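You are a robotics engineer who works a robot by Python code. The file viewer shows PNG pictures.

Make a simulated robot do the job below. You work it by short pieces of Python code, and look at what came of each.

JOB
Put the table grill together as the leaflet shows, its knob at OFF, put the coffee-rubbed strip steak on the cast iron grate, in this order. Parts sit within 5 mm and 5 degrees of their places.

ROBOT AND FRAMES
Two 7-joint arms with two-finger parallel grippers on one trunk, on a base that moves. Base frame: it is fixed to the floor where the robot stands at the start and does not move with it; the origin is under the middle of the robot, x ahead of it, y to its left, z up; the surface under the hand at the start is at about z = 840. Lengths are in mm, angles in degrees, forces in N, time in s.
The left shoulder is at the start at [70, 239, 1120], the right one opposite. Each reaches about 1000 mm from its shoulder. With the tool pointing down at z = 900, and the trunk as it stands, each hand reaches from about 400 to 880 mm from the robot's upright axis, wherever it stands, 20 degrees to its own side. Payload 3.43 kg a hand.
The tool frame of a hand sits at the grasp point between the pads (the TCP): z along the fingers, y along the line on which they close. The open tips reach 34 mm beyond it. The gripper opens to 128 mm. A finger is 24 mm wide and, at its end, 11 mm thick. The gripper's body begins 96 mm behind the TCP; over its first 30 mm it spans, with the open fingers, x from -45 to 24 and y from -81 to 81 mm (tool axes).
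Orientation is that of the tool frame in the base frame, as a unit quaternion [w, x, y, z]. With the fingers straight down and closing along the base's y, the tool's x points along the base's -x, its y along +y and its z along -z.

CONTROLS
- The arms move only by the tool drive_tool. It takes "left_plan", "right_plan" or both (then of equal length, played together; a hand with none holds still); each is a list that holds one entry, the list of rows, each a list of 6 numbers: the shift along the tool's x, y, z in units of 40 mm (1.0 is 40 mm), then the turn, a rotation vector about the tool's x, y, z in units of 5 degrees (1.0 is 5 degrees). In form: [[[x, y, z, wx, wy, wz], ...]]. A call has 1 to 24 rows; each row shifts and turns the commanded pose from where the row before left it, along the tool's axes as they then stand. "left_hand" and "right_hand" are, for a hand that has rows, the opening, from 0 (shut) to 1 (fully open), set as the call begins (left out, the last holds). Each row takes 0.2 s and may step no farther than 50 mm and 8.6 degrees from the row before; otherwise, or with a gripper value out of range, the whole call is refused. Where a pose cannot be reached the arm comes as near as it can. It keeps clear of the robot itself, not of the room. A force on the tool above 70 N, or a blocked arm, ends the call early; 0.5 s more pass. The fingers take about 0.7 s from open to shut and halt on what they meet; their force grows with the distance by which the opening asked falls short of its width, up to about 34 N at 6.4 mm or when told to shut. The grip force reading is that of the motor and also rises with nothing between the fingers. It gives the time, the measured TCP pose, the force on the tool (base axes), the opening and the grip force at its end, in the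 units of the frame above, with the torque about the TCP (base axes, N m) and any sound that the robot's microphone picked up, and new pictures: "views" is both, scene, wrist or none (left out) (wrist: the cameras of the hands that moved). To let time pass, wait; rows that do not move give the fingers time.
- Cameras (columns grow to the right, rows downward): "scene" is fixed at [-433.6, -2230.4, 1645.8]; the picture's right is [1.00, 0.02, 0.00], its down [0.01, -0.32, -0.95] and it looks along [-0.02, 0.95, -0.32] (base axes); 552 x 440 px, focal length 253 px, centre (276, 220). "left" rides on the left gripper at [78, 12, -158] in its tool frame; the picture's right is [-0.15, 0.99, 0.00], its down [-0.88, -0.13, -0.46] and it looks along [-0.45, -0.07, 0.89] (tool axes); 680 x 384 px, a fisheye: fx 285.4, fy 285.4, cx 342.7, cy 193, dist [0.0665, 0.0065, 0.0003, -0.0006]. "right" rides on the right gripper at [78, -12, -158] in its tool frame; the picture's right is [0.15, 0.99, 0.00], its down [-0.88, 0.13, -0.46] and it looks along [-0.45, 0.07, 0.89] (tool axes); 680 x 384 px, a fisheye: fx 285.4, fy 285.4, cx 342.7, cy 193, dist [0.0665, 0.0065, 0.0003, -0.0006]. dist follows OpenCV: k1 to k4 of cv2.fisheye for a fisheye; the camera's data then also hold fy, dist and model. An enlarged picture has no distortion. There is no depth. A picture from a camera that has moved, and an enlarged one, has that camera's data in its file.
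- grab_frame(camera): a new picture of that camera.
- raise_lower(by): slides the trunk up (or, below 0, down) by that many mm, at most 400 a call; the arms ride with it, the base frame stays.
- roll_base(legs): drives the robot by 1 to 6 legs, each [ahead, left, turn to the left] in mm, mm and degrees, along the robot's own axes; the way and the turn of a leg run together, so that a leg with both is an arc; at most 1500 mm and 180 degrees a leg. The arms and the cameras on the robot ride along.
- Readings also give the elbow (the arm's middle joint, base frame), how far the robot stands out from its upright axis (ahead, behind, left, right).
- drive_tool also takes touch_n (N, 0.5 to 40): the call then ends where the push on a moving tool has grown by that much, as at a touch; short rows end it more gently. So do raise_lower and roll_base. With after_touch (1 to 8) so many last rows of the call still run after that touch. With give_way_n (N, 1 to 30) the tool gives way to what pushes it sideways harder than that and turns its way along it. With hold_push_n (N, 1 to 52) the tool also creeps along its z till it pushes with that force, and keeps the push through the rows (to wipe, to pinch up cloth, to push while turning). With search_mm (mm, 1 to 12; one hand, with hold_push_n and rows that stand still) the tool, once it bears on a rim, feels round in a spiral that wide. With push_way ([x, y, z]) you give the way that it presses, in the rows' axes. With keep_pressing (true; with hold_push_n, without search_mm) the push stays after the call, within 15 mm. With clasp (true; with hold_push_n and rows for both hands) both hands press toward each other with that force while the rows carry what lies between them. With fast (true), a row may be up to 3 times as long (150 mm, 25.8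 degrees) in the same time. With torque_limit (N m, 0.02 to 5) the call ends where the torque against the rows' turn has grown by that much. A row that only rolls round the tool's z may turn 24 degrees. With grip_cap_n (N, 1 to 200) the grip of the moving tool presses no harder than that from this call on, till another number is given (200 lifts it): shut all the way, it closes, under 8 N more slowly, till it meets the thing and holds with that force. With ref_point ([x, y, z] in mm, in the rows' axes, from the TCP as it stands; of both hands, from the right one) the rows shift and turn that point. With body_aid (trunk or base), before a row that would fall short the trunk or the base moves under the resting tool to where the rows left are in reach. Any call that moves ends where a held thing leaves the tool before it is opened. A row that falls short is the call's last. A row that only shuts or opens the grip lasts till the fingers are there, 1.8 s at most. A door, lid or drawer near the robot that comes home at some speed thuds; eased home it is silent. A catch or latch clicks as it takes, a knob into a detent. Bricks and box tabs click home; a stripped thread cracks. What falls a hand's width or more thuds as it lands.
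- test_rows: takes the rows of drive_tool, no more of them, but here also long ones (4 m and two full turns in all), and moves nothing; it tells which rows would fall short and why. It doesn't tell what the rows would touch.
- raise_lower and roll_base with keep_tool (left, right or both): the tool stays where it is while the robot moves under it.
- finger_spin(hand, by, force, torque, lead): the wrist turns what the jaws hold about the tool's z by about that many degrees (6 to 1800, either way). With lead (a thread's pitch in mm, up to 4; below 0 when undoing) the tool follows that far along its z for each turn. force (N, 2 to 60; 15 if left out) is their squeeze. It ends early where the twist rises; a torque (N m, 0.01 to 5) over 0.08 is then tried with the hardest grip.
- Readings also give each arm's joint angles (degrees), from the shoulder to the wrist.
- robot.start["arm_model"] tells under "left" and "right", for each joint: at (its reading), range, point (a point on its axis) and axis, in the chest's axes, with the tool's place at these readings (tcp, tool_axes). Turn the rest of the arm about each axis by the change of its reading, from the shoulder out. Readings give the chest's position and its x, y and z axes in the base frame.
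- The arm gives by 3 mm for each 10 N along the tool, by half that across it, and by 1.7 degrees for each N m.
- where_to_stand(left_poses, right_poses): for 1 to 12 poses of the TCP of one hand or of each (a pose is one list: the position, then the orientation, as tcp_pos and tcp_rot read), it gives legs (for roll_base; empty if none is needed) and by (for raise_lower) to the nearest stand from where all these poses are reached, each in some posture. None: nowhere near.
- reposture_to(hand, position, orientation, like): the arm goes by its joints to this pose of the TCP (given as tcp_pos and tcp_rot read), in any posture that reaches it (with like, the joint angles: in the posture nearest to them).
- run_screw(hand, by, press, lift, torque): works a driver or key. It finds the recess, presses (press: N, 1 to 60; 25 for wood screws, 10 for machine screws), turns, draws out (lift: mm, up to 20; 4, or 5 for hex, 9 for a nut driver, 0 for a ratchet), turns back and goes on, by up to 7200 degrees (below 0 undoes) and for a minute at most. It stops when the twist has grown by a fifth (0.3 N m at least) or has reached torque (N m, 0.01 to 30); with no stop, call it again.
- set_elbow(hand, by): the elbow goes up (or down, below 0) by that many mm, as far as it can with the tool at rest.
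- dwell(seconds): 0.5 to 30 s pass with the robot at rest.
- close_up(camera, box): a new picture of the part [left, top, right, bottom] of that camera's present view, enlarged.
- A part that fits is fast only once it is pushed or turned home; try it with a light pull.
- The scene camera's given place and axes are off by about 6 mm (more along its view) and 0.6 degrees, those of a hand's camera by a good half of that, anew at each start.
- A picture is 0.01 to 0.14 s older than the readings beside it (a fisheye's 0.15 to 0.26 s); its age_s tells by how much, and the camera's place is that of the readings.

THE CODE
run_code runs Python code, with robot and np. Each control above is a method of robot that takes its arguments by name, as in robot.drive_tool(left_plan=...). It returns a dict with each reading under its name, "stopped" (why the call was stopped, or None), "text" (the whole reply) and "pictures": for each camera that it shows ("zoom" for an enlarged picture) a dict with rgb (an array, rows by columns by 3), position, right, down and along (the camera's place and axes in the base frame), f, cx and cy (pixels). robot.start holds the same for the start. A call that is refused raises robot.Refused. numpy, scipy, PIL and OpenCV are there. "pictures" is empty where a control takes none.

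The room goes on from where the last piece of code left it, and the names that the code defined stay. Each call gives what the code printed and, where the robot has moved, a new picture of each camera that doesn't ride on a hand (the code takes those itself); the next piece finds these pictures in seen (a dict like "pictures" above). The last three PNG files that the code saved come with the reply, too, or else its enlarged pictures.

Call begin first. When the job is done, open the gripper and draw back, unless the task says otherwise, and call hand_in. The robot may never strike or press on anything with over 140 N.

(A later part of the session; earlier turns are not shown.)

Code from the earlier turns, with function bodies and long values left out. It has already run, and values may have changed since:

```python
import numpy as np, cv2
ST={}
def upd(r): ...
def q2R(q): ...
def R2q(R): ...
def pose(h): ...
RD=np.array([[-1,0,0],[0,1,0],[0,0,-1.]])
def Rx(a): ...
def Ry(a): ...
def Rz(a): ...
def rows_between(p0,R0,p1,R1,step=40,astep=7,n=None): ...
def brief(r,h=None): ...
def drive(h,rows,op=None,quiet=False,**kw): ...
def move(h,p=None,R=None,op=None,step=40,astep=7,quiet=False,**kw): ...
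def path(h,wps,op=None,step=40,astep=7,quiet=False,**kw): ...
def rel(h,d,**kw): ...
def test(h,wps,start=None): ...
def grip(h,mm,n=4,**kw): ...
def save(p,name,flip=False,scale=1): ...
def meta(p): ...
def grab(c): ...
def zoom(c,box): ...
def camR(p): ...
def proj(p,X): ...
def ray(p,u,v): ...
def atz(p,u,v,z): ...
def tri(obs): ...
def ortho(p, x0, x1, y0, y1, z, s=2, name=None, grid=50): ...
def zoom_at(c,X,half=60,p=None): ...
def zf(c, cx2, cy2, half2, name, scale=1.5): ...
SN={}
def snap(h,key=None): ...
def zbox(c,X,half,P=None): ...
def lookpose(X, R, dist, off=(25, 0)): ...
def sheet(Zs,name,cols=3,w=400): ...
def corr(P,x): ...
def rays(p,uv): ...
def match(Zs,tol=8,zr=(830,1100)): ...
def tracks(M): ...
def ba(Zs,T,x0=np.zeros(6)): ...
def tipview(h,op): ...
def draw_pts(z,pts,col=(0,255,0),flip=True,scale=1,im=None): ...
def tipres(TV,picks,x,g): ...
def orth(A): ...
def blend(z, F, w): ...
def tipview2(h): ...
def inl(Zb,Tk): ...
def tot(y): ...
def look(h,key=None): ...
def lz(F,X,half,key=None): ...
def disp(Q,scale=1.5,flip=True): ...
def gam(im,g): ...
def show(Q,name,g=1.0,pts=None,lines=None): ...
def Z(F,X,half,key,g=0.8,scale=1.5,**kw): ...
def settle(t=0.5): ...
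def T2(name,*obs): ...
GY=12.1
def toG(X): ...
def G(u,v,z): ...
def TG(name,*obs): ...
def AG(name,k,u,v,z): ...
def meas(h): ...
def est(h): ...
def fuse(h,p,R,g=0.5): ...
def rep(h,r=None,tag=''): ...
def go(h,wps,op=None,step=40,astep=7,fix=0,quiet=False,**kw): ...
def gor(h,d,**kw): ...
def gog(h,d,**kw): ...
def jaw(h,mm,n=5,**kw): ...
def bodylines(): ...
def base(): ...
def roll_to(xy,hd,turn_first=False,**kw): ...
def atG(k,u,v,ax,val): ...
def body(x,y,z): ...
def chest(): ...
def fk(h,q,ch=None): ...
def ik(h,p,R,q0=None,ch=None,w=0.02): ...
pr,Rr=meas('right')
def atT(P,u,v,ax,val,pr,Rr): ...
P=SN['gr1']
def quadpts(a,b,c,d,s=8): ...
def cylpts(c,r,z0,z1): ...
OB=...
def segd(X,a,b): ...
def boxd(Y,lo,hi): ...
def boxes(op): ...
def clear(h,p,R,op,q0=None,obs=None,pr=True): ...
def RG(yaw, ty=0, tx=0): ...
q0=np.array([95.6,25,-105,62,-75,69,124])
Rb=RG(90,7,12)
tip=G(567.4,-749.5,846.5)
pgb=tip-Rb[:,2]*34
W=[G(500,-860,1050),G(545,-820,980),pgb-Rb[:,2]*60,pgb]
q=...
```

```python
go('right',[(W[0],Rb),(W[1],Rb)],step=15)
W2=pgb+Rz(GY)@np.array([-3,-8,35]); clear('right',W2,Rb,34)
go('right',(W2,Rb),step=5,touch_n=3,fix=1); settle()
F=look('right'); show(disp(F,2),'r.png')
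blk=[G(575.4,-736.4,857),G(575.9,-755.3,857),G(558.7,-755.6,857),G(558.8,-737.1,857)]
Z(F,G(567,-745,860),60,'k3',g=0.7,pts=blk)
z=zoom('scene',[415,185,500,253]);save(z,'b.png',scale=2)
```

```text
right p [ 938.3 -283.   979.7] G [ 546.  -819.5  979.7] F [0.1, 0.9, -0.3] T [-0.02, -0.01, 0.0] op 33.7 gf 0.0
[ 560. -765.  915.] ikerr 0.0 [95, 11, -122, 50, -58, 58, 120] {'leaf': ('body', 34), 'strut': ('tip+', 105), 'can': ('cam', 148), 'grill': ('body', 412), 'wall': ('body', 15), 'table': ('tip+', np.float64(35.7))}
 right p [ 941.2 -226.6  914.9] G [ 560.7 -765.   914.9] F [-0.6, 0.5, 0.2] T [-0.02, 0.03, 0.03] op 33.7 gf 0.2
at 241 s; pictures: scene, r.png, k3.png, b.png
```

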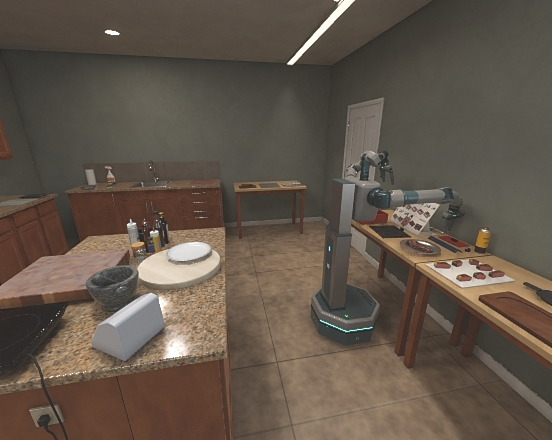

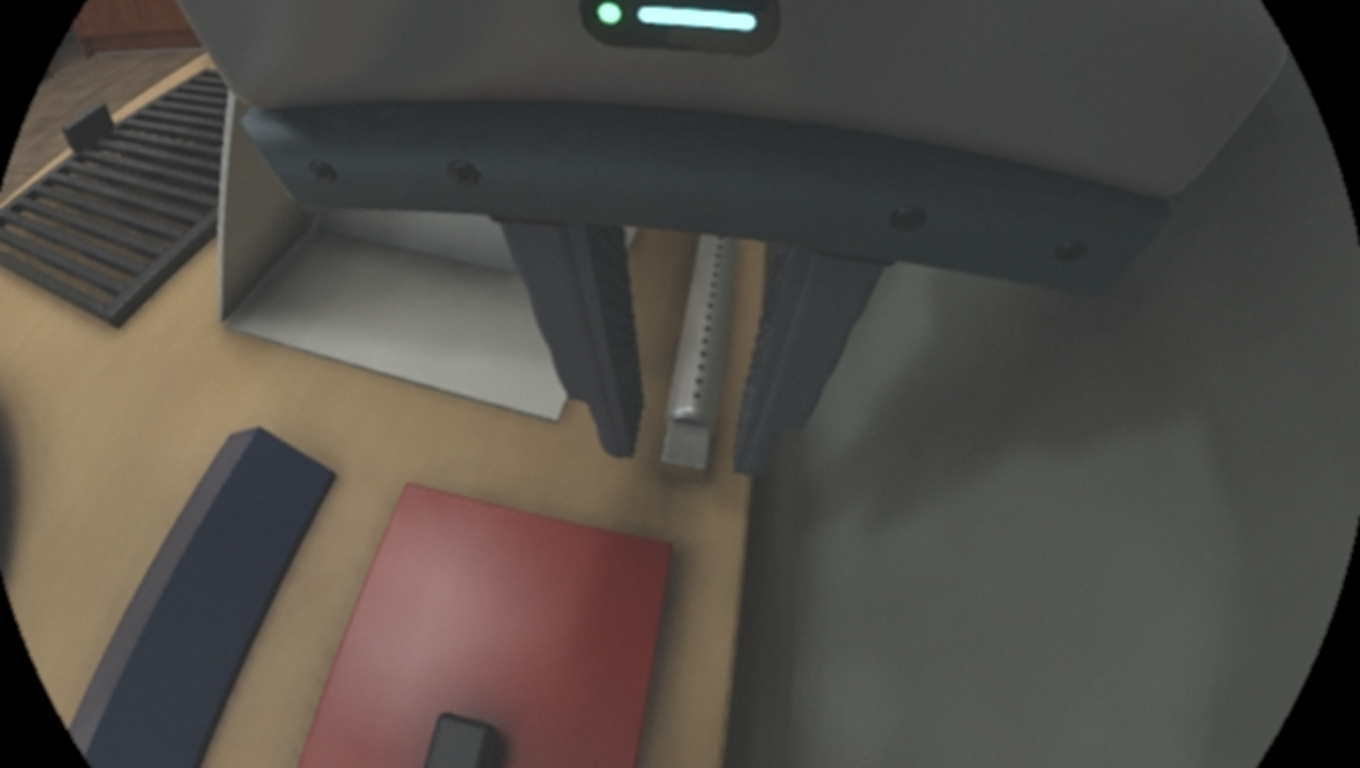

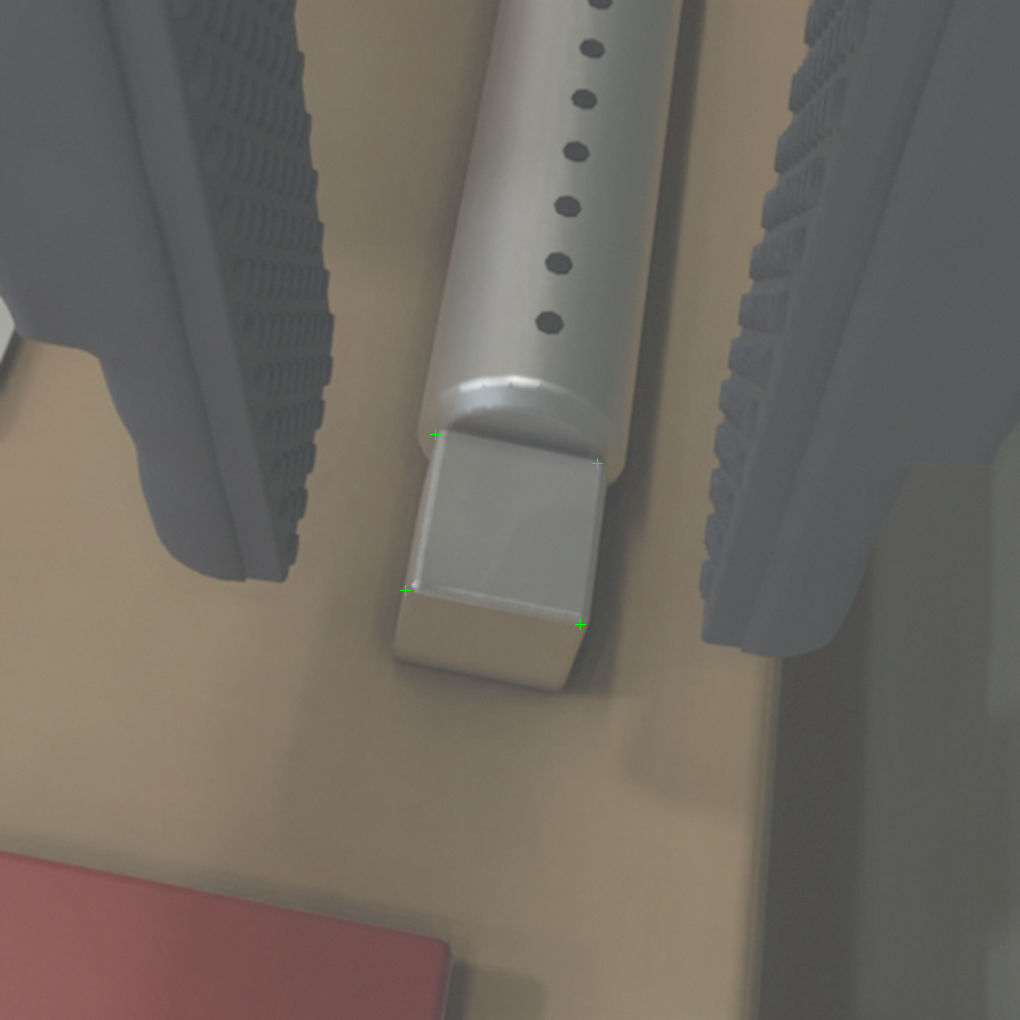

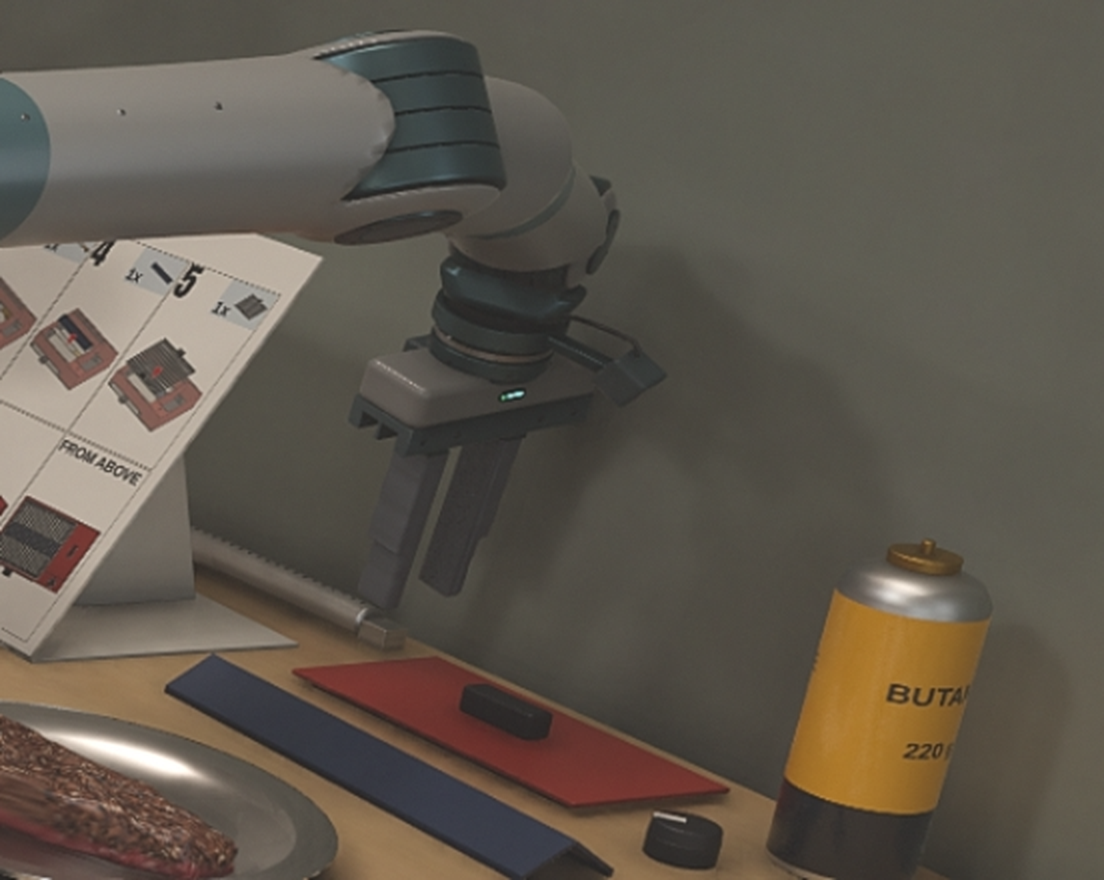

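```python
tip=G(567.8,-750,846.5); pgb=tip-Rb[:,2]*34
r=go('right',(pgb,Rb),step=3,touch_n=3)
jaw('right',0,n=6)
gog('right',[0,0,15],step=3); r=settle(1); rep('right',r)
F=look('right'); Z(F,G(567,-720,870),80,'k4',g=0.7)
z=zoom('scene',[425,205,485,253]);save(z,'b.png',scale=2)
```

```text
right p [ 943.1 -217.9  879.7] G [ 564.4 -756.9  879.7] F [0.5, -0.3, -0.4] T [0.03, -0.01, 0.01] op 33.7 gf 0.1
jaw right p [ 942.8 -217.9  879.6] G [ 564.1 -756.8  879.6] F [-0.1, -0.7, 2.8] T [0.03, 0.08, -0.06] op 17.5 gf 34.0
 right p [ 943.  -217.9  894. ] G [ 564.3 -756.9  894. ] F [-0.1, 0.0, -1.0] T [-0.21, -0.05, 0.01] op 17.5 gf 33.7
 right p [ 943.  -217.9  894. ] G [ 564.3 -756.9  894. ] F [-0.5, -0.5, -1.7] T [-0.2, -0.04, -0.02] op 17.5 gf 33.4
at 248 s; pictures: scene, k4.png, b.png
```

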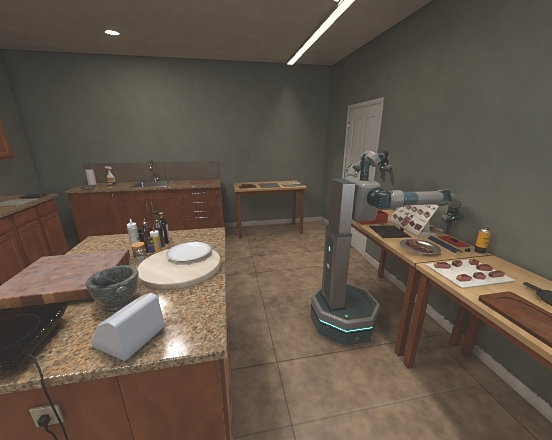

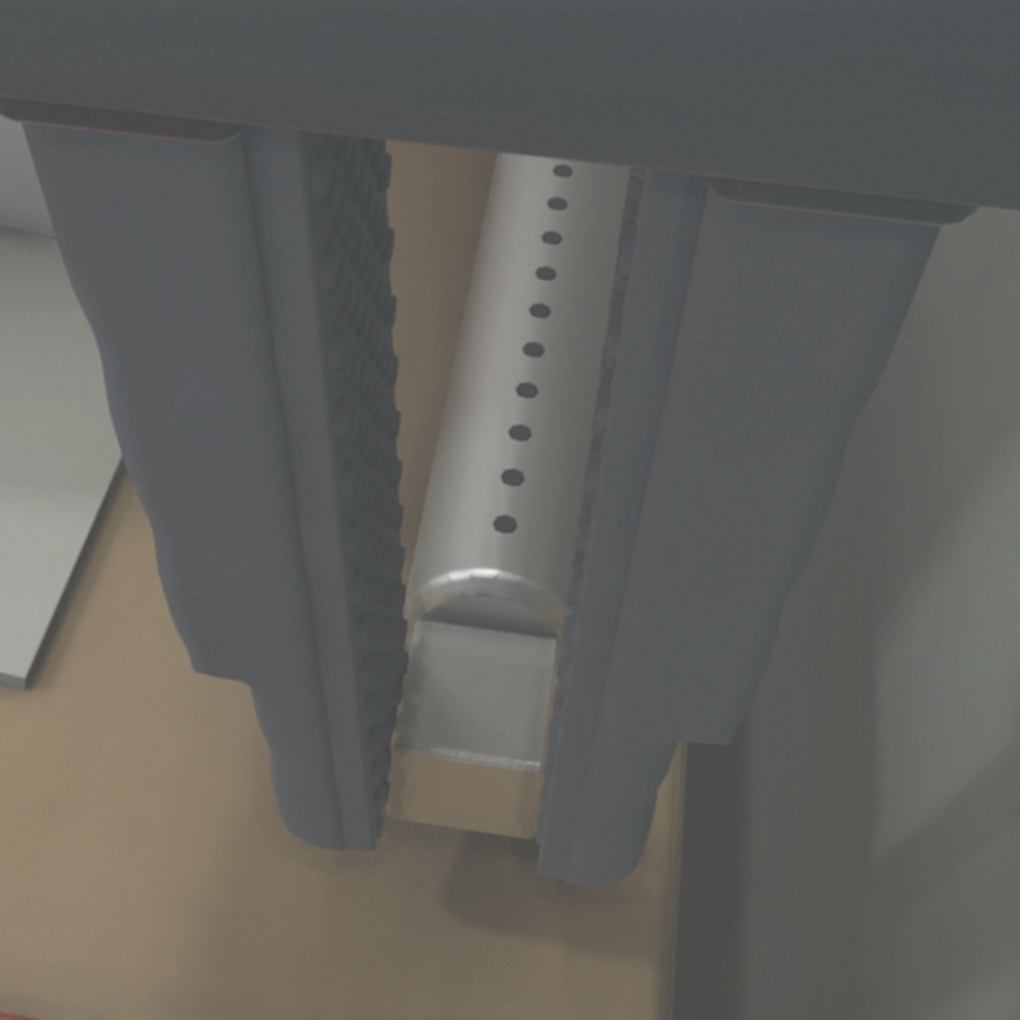

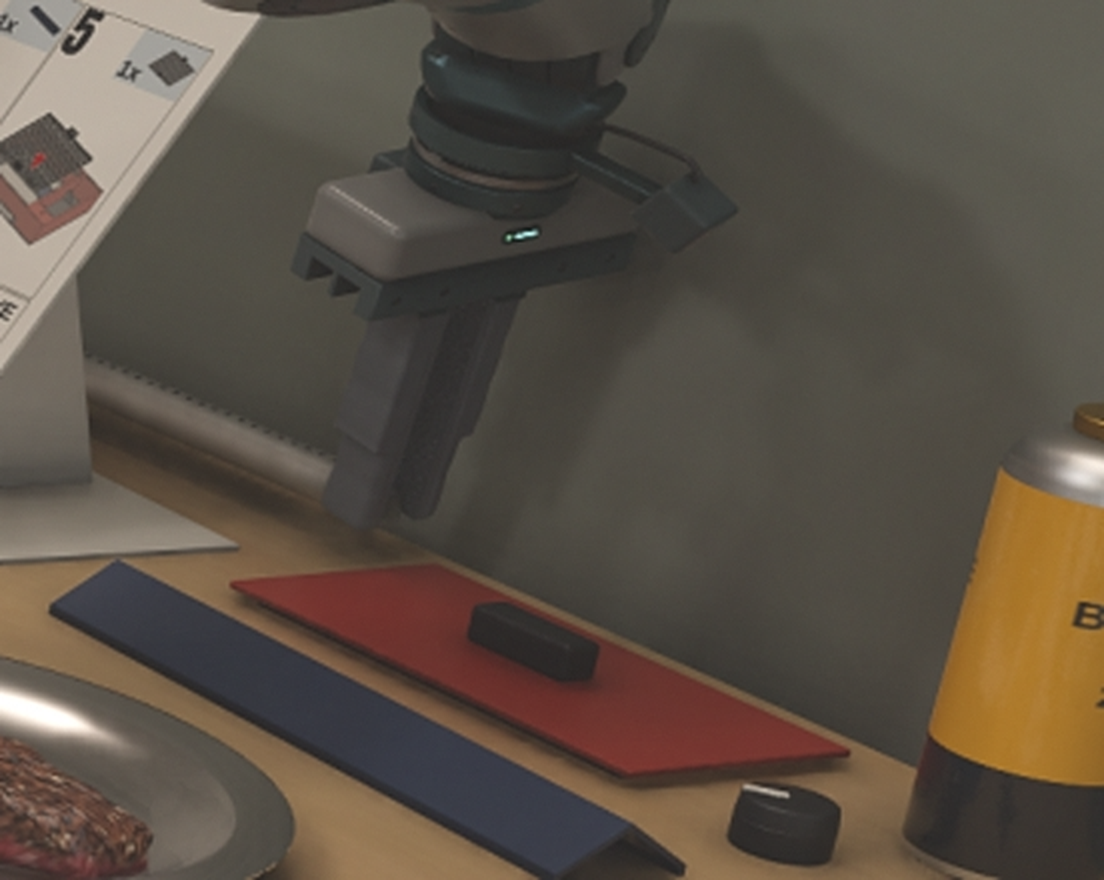

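```python
W=[G(560,-790,915),G(552,-850,960),G(545,-860,1060),G(540,-860,1190)]
q=None
for w in W: q,_=clear('right',w,Rb,18,q)
test('right',[(w,Rb) for w in W])
```

```text
[ 560. -790.  915.] ikerr 0.0 [95, 13, -121, 51, -59, 58, 119] {'leaf': ('body', 49), 'strut': ('tip+', 131), 'can': ('cam', 124), 'grill': ('body', 433), 'wall': ('body', 15), 'table': ('tip+', np.float64(37.2))}
[ 552. -850.  960.] ikerr 0.0 [100, 20, -121, 57, -59, 60, 117] {'leaf': ('body', 93), 'strut': ('tip+', 193), 'can': ('cam', 81), 'grill': ('body', 490), 'wall': ('body', 23), 'table': ('tip+', np.float64(82.2))}
[ 545. -860. 1060.] ikerr 0.0 [108, 22, -120, 59, -56, 68, 118] {'leaf': ('body', 108), 'strut': ('tip+', 223), 'can': ('cam', 158), 'grill': ('tip+', 524), 'wall': ('body', 30), 'table': ('tip+', np.float64(182.2))}
[ 540. -860. 1190.] ikerr 0.0 [116, 20, -117, 52, -53, 80, 116] {'leaf': ('tip+', 126), 'strut': ('tip+', 272), 'can': ('tip+', 219), 'grill': ('upper', 559), 'wall': ('body', 35), 'table': ('tip+', np.float64(312.2))}
4 rows: every row is in reach
at 248 s; pictures: scene
```

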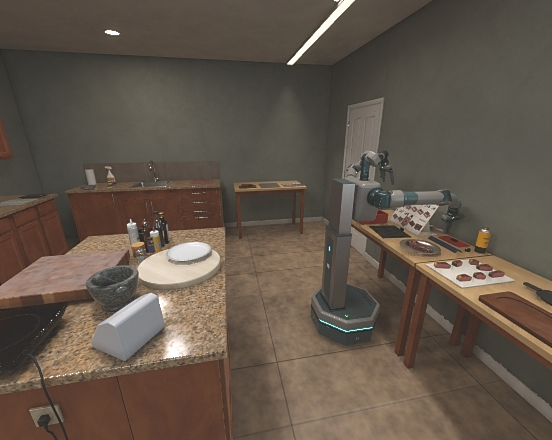

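```python
go('right',[(W[0],Rb),(W[1],Rb)],step=8)
go('right',[(W[2],Rb),(W[3],Rb)],step=14); r=settle(); rep('right',r)
z=zoom('scene',[395,150,505,238]);save(z,'b.png',scale=2)
F=look('left'); show(disp(F,2),'l.png')
```

```text
right p [ 950.9 -312.3  960.4] G [ 552.2 -850.9  960.4] F [0.8, 0.6, -1.9] T [-0.19, -0.03, -0.02] op 17.5 gf 34.4
 right p [ 940.3 -323.3 1190.4] G [ 539.6 -859.4 1190.4] F [0.5, -0.3, -1.8] T [-0.2, -0.02, 0.03] op 17.5 gf 34.0
 right p [ 940.3 -323.3 1190.4] G [ 539.6 -859.4 1190.4] F [-0.3, 0.1, -2.3] T [-0.23, -0.01, -0.02] op 17.5 gf 34.0
at 256 s; pictures: scene, b.png, l.png
```

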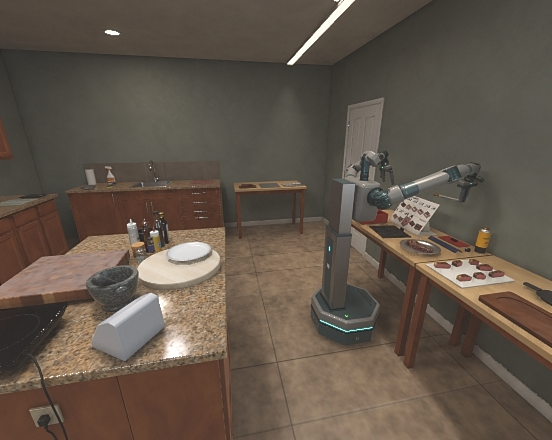

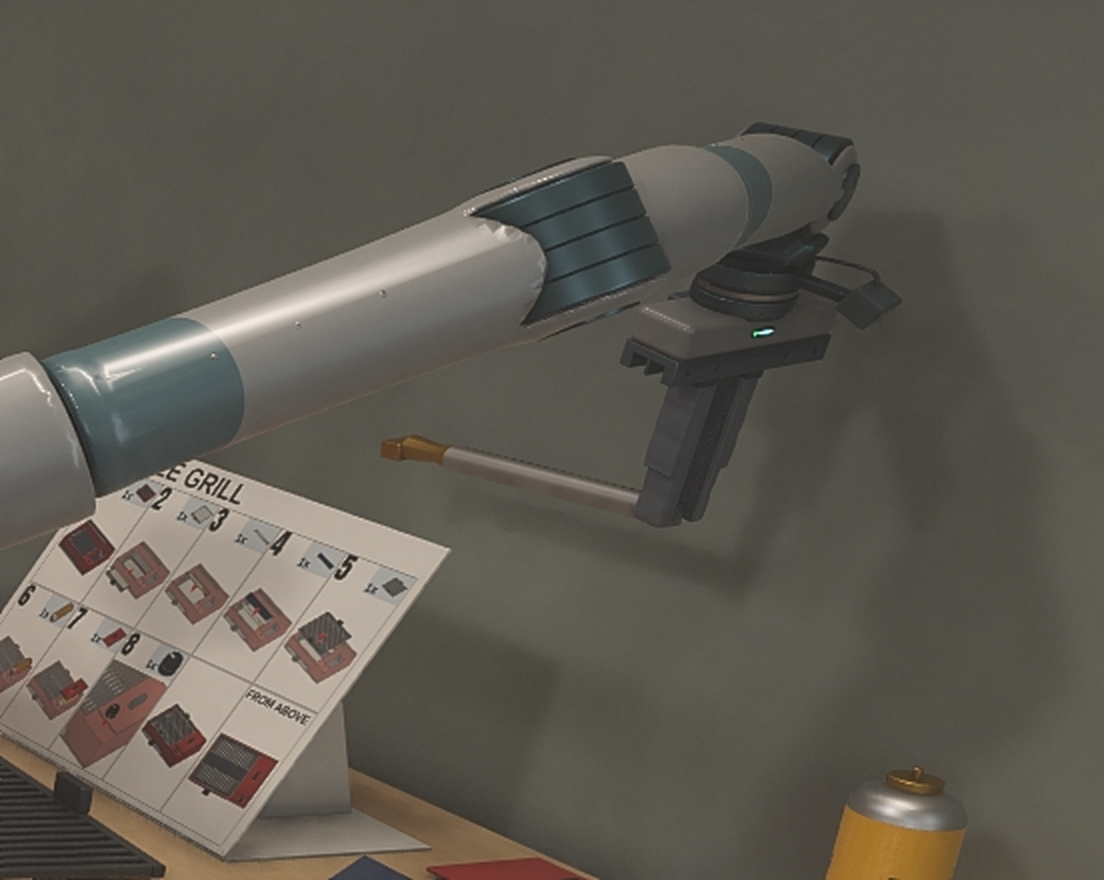

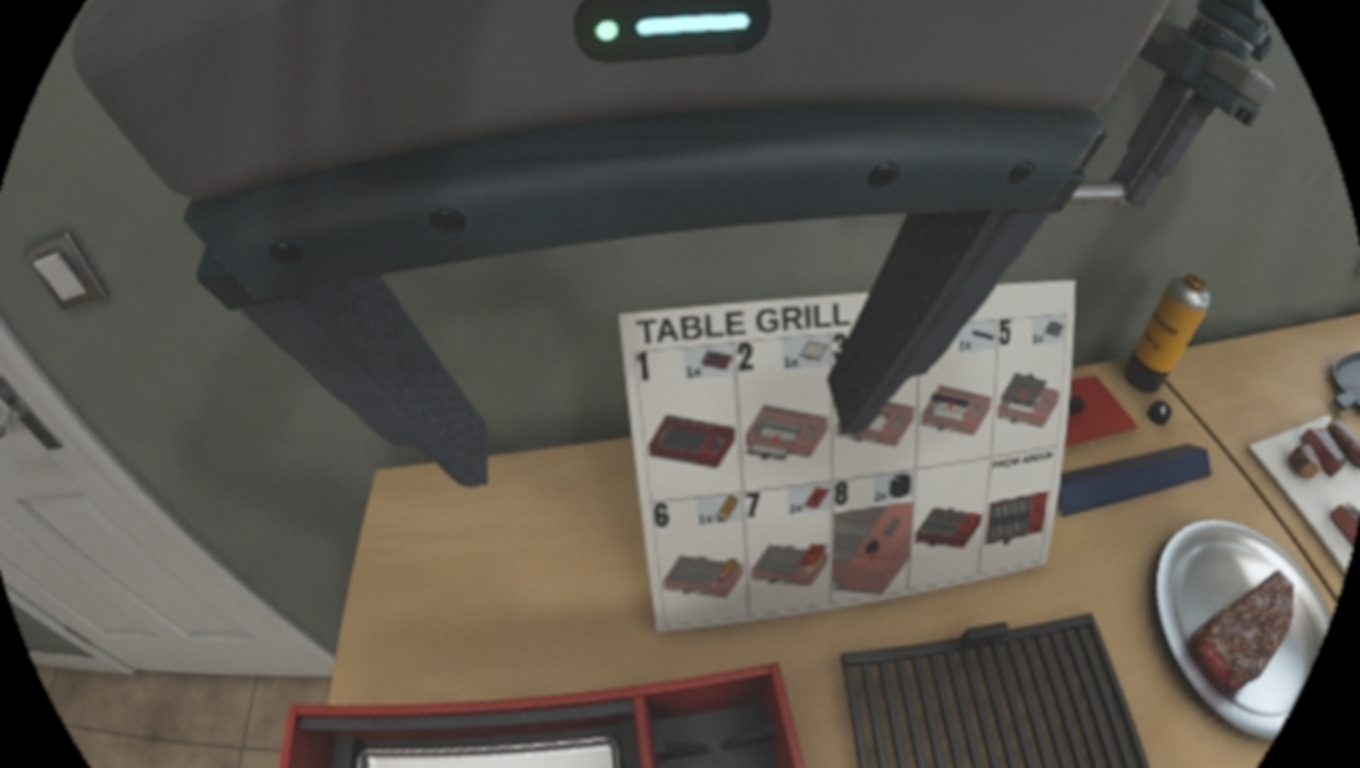

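```python
go('right',(G(420,-860,1200),Rb),step=15)
roll_to(G(-430,-620,0),GY)
Rd=RG(-180,-12,0)
# tool-frame position of the burner block centre and axis
blkT=Rb.T@(G(567.6,-746,848.7)-G(564.1,-756.8,879.6)); print(blkT)
pd=G(262,-793,848.7)-Rd@blkT; print(toG(pd))
OB['plate']=cylpts(G(166.6,-975,0),142,840,865)
q,_=clear('right',pd+[0,0,150],Rd,18,[100,30,-110,90,-60,80,40]); clear('right',pd,Rd,34,q)
test('right',[(G(240,-793,1190),RG(-225,0,5)),(pd+[0,0,150],Rd),(pd,Rd)])
```

```text
right p [ 823.3 -349.1 1199.7] G [ 419.7 -860.1 1199.7] F [0.3, -0.2, -1.3] T [-0.22, 0.0, 0.0] op 17.5 gf 33.9
base [ -53.4 -295.8   12.1] G [-426.32 -624.19    0.  ]
 left p [ 360.4  146.8 1248.9] G [  71.1 -278.2 1248.9] F [-0.3, -1.1, -0.1] T [0.02, 0.01, 0.0] op 128.1 gf 0.0
 right p [ 632.5 -336.  1198.5] G [ 235.9 -807.3 1198.5] F [0.5, -0.6, -1.2] T [-0.2, -0.04, 0.0] op 17.5 gf 34.2
[-4.1   0.29 32.66]
[ 272.8  -792.71  879.8 ]
[ 273. -793. 1030.] ikerr 0.0 [103, 19, -113, 63, -63, 89, 38] {'leaf': ('cam', 83), 'strut': ('body', 164), 'can': ('cam', 286), 'grill': ('body', 377), 'plate': ('tip+', 141), 'wall': ('cam', 218), 'table': ('tip+', np.float64(154.0))}
[ 273. -793.  880.] ikerr 0.0 [92, 18, -116, 60, -68, 79, 37] {'leaf': ('cam', 27), 'strut': ('body', 101), 'can': ('cam', 256), 'grill': ('body', 329), 'plate': ('tip+', 39), 'wall': ('cam', 218), 'table': ('tip+', np.float64(4.0))}
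5 rows: every row is in reach
at 261 s; pictures: scene
```

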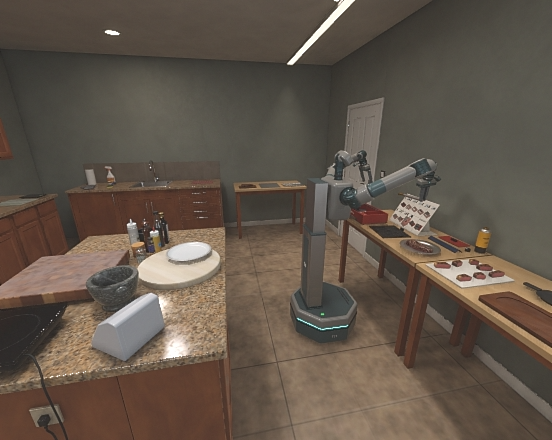

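```python
Rd=Rz(-5)@RG(-180,-12,0); pd=G(262,-797,848.7)-Rd@blkT
go('right',[(G(240,-793,1190),RG(-225,0,5)),(pd+[0,0,200],Rd),(pd+[0,0,60],Rd)],step=20,astep=4,fix=1)
Rl=RG(-50,0,0); Rl=Rz(GY-70)@Ry(-50)@RD; pl=lookpose(G(130,-785,880),Rl,450,(-50,0)); print(toG(pl)); clear('left',pl,Rl,128)
test('left',[(pl,Rl)])
```

```text
right p [ 667.1 -318.4  939.2] G [ 273.4 -797.4  939.2] F [0.2, -0.1, -1.2] T [-0.02, -0.23, 0.01] op 17.5 gf 34.4
[  59.65 -591.72 1089.14]
[  60. -592. 1089.] ikerr 0.0 [79, 47, -73, 136, -106, 54, -158] {'leaf': ('tip+', 270), 'strut': ('tip+', 275), 'can': ('tip+', 597), 'grill': ('cam', 168), 'plate': ('tip-', 306), 'wall': ('tip+', 489), 'table': ('tip+', np.float64(218.1))}
3 rows: every row is in reach
at 268 s; pictures: scene
```

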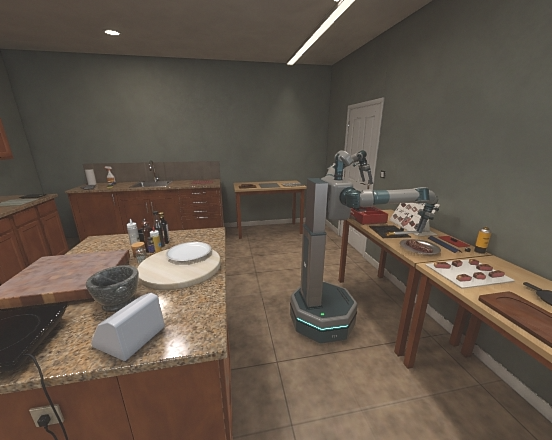

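```python
go('left',(pl,Rl)); settle()
a0=G(262,-797,0)+Rz(GY-5)@np.array([9.5,0,0]); a1=a0+Rz(GY-5)@np.array([-273,0,0])
F=look('left'); Z(F,G(130,-785,880),120,'k5',g=0.7,lines=[[a0+[0,0,840],a1+[0,0,840]],[a0+[0,0,900],a1+[0,0,900]]])
F=look('right'); show(disp(F,2),'r.png',lines=[[a0+[0,0,840],a1+[0,0,840]]])
```

```text
left p [ 415.  -161.3 1089.2] G [  59.9 -590.9 1089.2] F [-0.2, 0.6, -0.4] T [-0.01, 0.03, 0.03] op 128.1 gf 0.0
at 272 s; pictures: scene, k5.png, r.png
```

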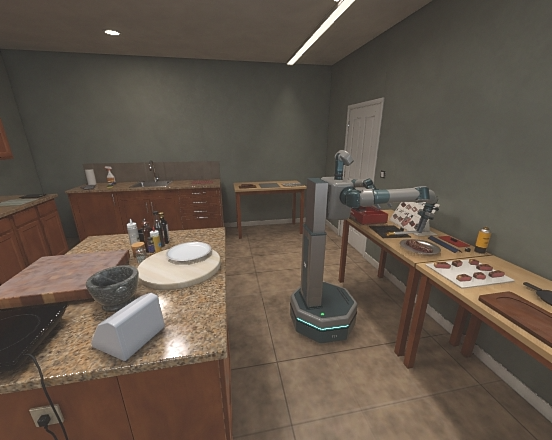

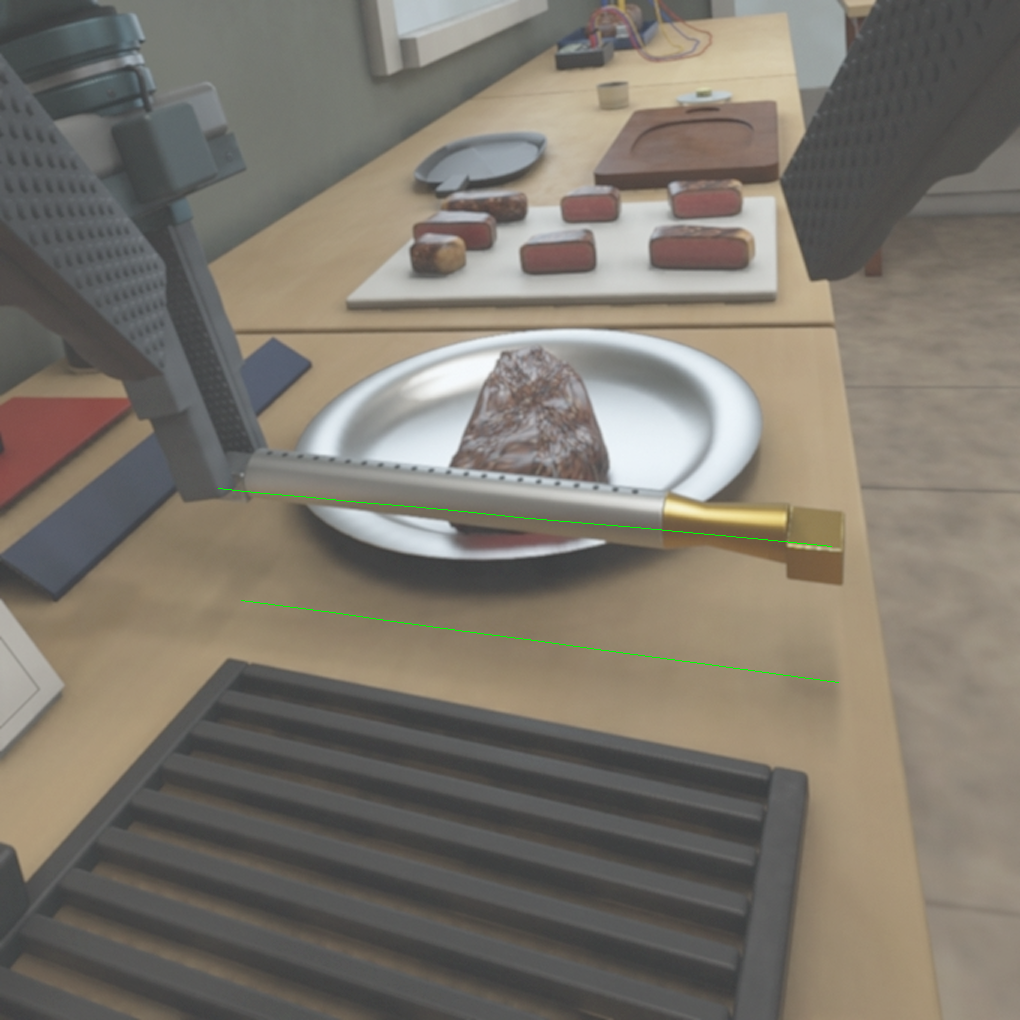

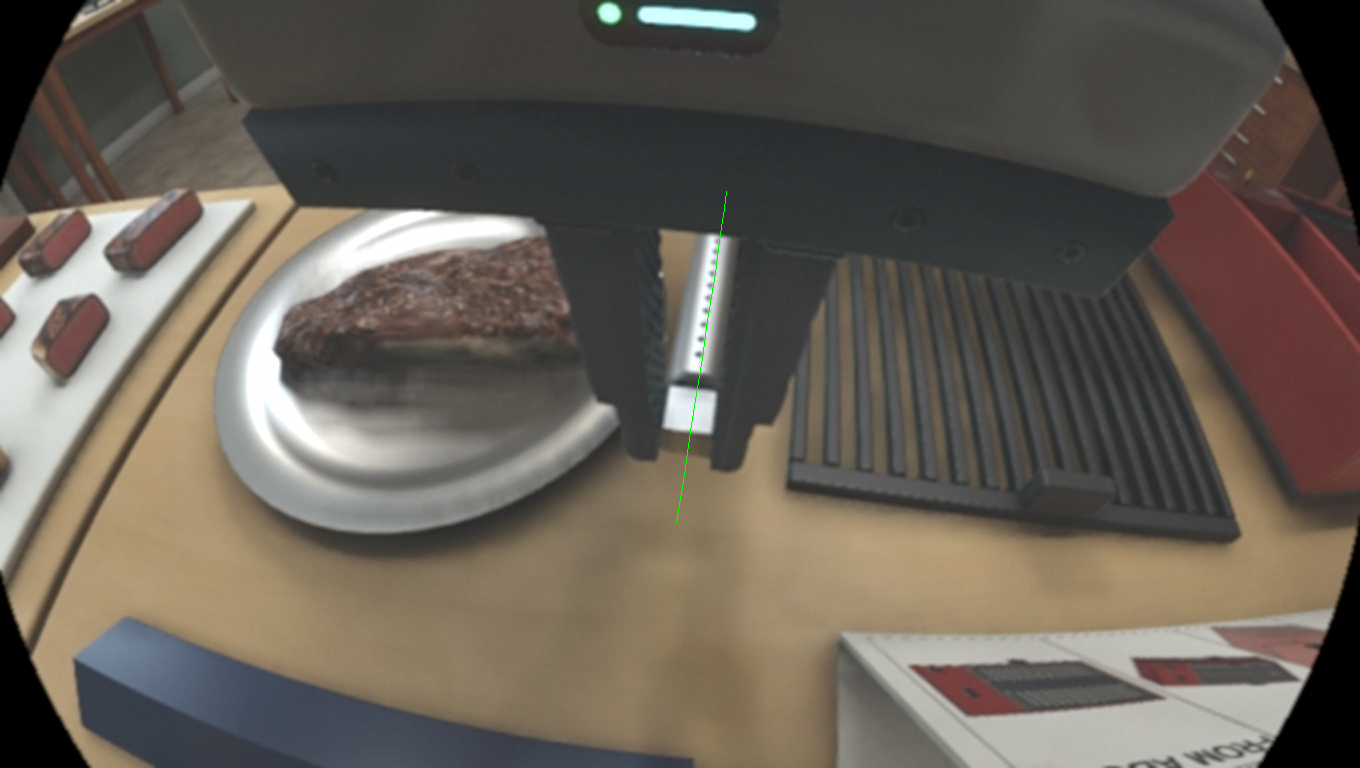

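```python
go('right',(pd+[0,0,12],Rd),step=8)
r=go('right',(pd+[0,0,-1.5],Rd),step=1.5,touch_n=3.5)
jaw('right',34,n=4)
gor('right',[0,0,40],step=10)
Rm=Rz(-5)@RG(-180,0,0); cm=(a0+a1)/2
clear('right',cm+[0,0,1000],Rm,44)
go('right',(cm+[0,0,1000],Rm),op=44,step=20,fix=1); settle()
F=look('right','k6'); Z(F,cm+[0,0,850],130,'k6z',g=0.7,lines=[[a0+[0,0,861],a1+[0,0,861]]])
F=look('left'); Z(F,G(130,-785,850),120,'k6l',g=0.7);
```

```text
right p [ 666.5 -318.9  893. ] G [ 272.8 -797.7  893. ] F [0.2, 0.1, -1.8] T [0.05, -0.25, 0.01] op 17.5 gf 33.7
 right p [ 666.  -317.4  879.1] G [ 272.6 -796.1  879.1] F [0.0, 0.2, -0.3] T [0.01, -0.06, -0.03] op 17.5 gf 34.1
   STOPPED: stopped in row 10 (right hand): the force on the tool changed by as much as was asked; the commanded pose now lies on the row's line, as far along as the tool got
   >> stopped in row 10 (right hand): the force on the tool changed by as much as was asked; the commanded pose now lies on the row's line, as far along as the tool got
jaw right p [ 666.3 -317.7  879.3] G [ 272.8 -796.5  879.3] F [-0.2, 0.0, 0.6] T [-0.03, 0.01, -0.01] op 34.5 gf 0.1
 right p [ 665.6 -318.3  919.3] G [ 272.  -796.9  919.3] F [-0.6, 0.3, 0.6] T [-0.03, -0.01, 0.01] op 34.5 gf 0.1
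[ 135. -786. 1000.] ikerr 0.0 [109, 33, -115, 109, -79, 72, 75] {'leaf': ('tip-', 205), 'strut': ('cam', 243), 'can': ('cam', 385), 'grill': ('tip-', 353), 'plate': ('tip+', 102), 'wall': ('cam', 390), 'table': ('tip+', np.float64(126.0))}
 right p [ 529.9 -336.4 1000.4] G [ 135.5 -786.2 1000.4] F [-0.1, -0.5, 0.4] T [0.02, 0.02, -0.02] op 44.4 gf 0.1
at 282 s; pictures: scene, k6z.png, k6l.png
```

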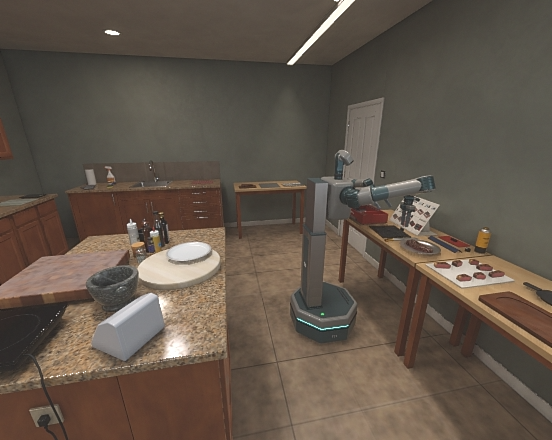

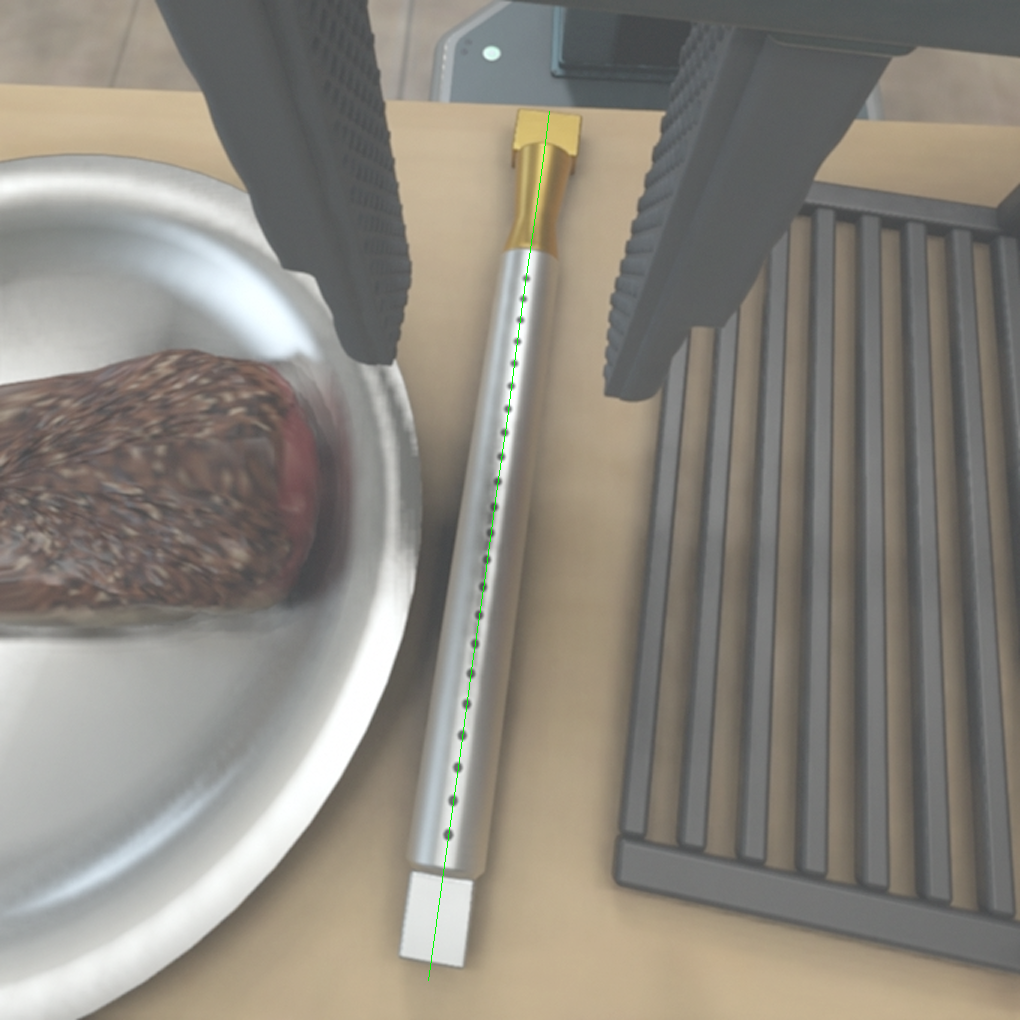

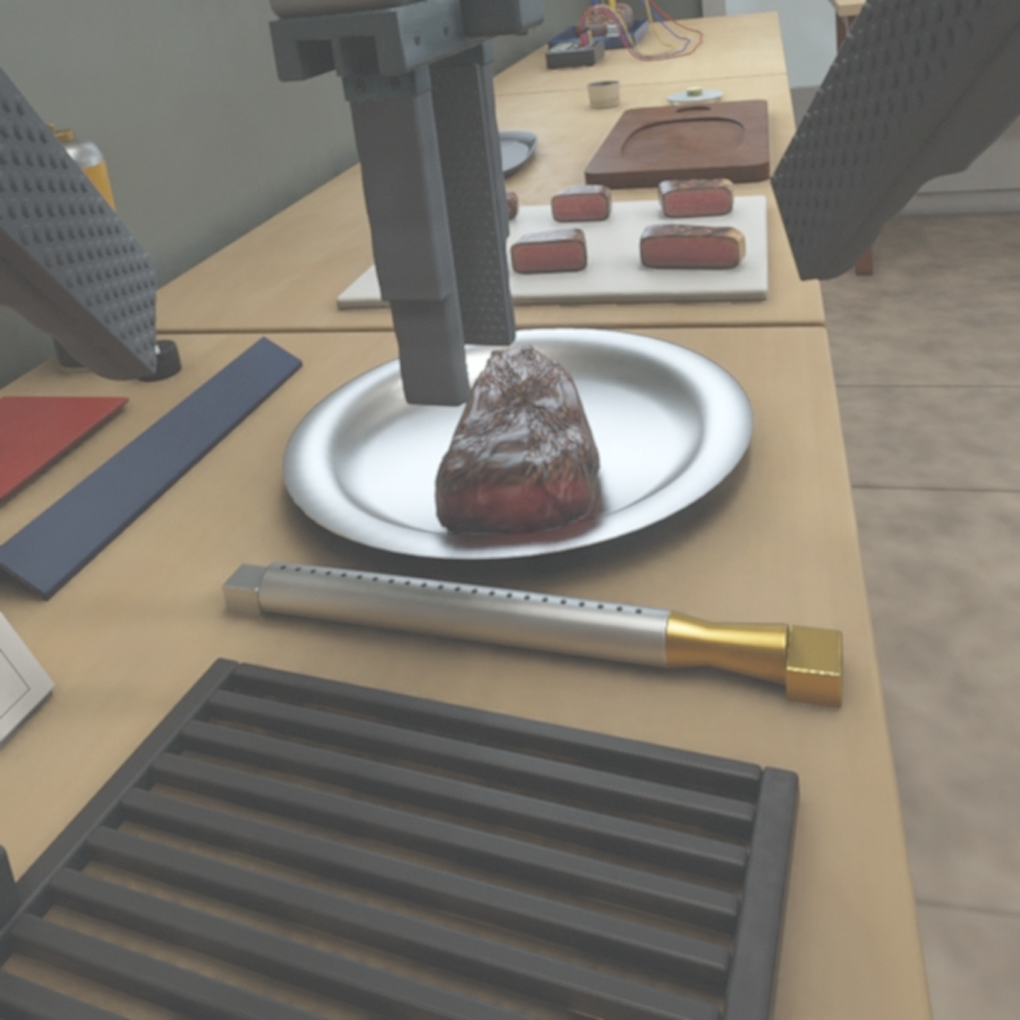

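```python
TG('steel end top L',('k6z',463,967),('k6l',223,587));TG('steel end top R',('k6z',400,957),('k6l',243,564))
TG('brass end top L',('k6z',581,115),('k6l',841,672));TG('brass end top R',('k6z',517,110),('k6l',842,630))
TG('hole1',('k6z',448,834),('k6l',283,567));TG('hole22',('k6z',526,278),('k6l',638,610))
for u,v in [(412,420),(421,500),(415,590),(392,362)]: AG('plate rim','k6z',u,v,860)
for u,v in [(618,860),(650,550),(680,345)]: AG('grate edge','k6z',u,v,849)
for u,v in [(409,858),(487,862),(455,555),(527,555)]: AG('tube edge','k6z',u,v,851)
```

```text
steel end top L [ 269.1 -789.5  853.9] [0.46, 0.46]
steel end top R [ 267.7 -806.3  854.6] [0.65, 0.65]
brass end top L [  -4.4 -761.7  855.3] [0.59, 0.59]
brass end top R [  -6.6 -787.2  853.8] [0.53, 0.53]
hole1 [ 239.2 -795.4  862.3] [0.36, 0.36]
hole22 [  72.2 -780.7  862.3] [0.22, 0.22]
plate rim [ 125.2 -816.1  860. ]
plate rim [ 151.  -810.8  860. ]
plate rim [ 177.9 -810.2  860. ]
plate rim [ 105.4 -824.9  860. ]
grate edge [ 244. -748.  849.]
grate edge [ 160.2 -737.1  849. ]
grate edge [  89.3 -724.8  849. ]
tube edge [ 246.8 -806.   851. ]
tube edge [ 246.4 -784.4  851. ]
tube edge [ 165.6 -799.2  851. ]
tube edge [ 164.3 -776.4  851. ]
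at 282 s; pictures: none, as the robot has not moved
```

```python
bs=G(268.4,-797.9,0); bb=G(-5.5,-774.5,0); bc=(bs+bb)/2; bd=(bs-bb)/np.linalg.norm(bs-bb)
yawb=np.degrees(np.arctan2(bd[1],bd[0])); print(yawb-GY)
Rm=Rz(yawb-180)@RD; gp=bc-bd*20
go('right',(gp+[0,0,915],Rm),op=33,step=15,fix=2); settle()
F=look('right'); Z(F,gp+[0,0,862],60,'k7',g=0.7,lines=[[bs+[0,0,862],bb+[0,0,862]]])
```

```text
-4.883072633284453
 right p [ 506.5 -340.1  915.3] G [ 111.8 -784.8  915.3] F [0.4, 0.2, -0.1] T [0.04, -0.01, -0.02] op 33.5 gf 0.0
at 285 s; pictures: scene, k7.png
```

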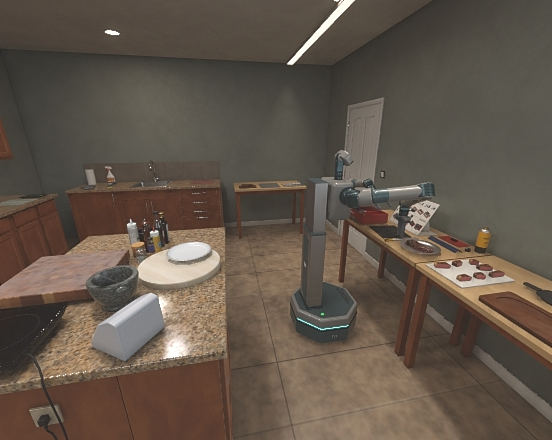

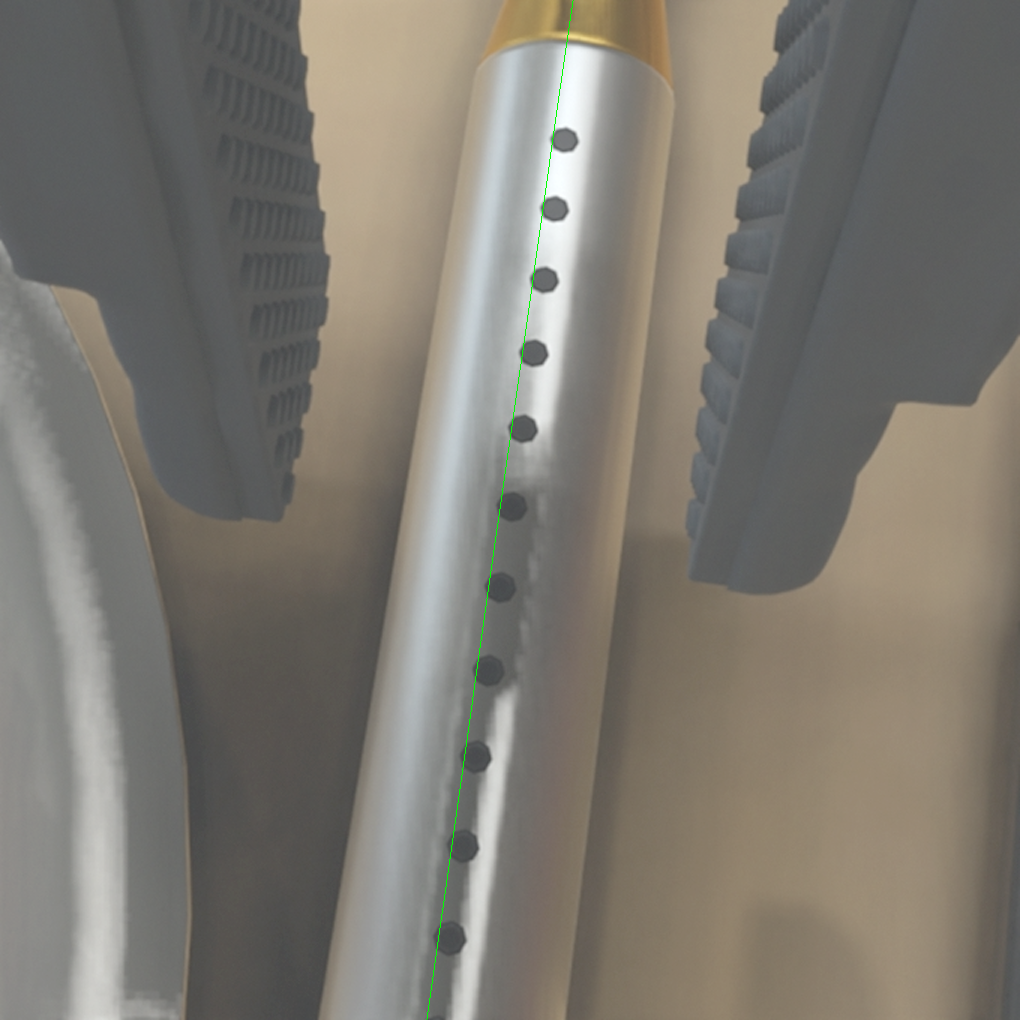

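```python
gp=gp+Rz(GY)@np.array([0,0.8,0])
r=go('right',(gp+[0,0,877],Rm),step=4,touch_n=3)
if not r['stopped']:
    jaw('right',0,n=6); pgr,Rgr=est('right')
    gor('right',[0,0,25],step=5)
    gor('right',[0,0,160],step=20); r=settle(); rep('right',r)
    BT={k:Rgr.T@(v+[0,0,851]-pgr) for k,v in (('steel',bs),('brass',bb))}; print(BT)
F=look('left'); Z(F,est('right')[0]-[0,0,26],150,'k8',g=0.7,pts=[est('right')[0]+est('right')[1]@v for v in BT.values()]);
```

```text
right p [ 506.5 -338.4  876.6] G [ 112.2 -783.2  876.6] F [-0.2, 0.2, -0.5] T [-0.01, 0.01, 0.04] op 33.5 gf 0.1
jaw right p [ 506.5 -338.3  876.4] G [ 112.3 -783.1  876.4] F [0.7, 0.1, -0.7] T [-0.02, 0.06, 0.01] op 20.8 gf 34.4
 right p [ 505.7 -338.3  901.3] G [ 111.5 -783.   901.3] F [-0.1, -0.5, -0.9] T [-0.03, 0.04, 0.01] op 20.8 gf 34.0
 right p [ 505.5 -338.5 1061.6] G [ 111.2 -783.1 1061.6] F [0.2, -0.6, -1.4] T [-0.03, 0.03, 0.0] op 20.8 gf 34.1
 right p [ 505.5 -338.5 1061.6] G [ 111.2 -783.1 1061.6] F [1.1, -0.3, -1.7] T [-0.01, 0.05, 0.0] op 20.8 gf 33.9
{'steel': array([156.77,   1.76,  25.75]), 'brass': array([-118.12,    1.01,   25.15])}
at 293 s; pictures: scene, k8.png
```

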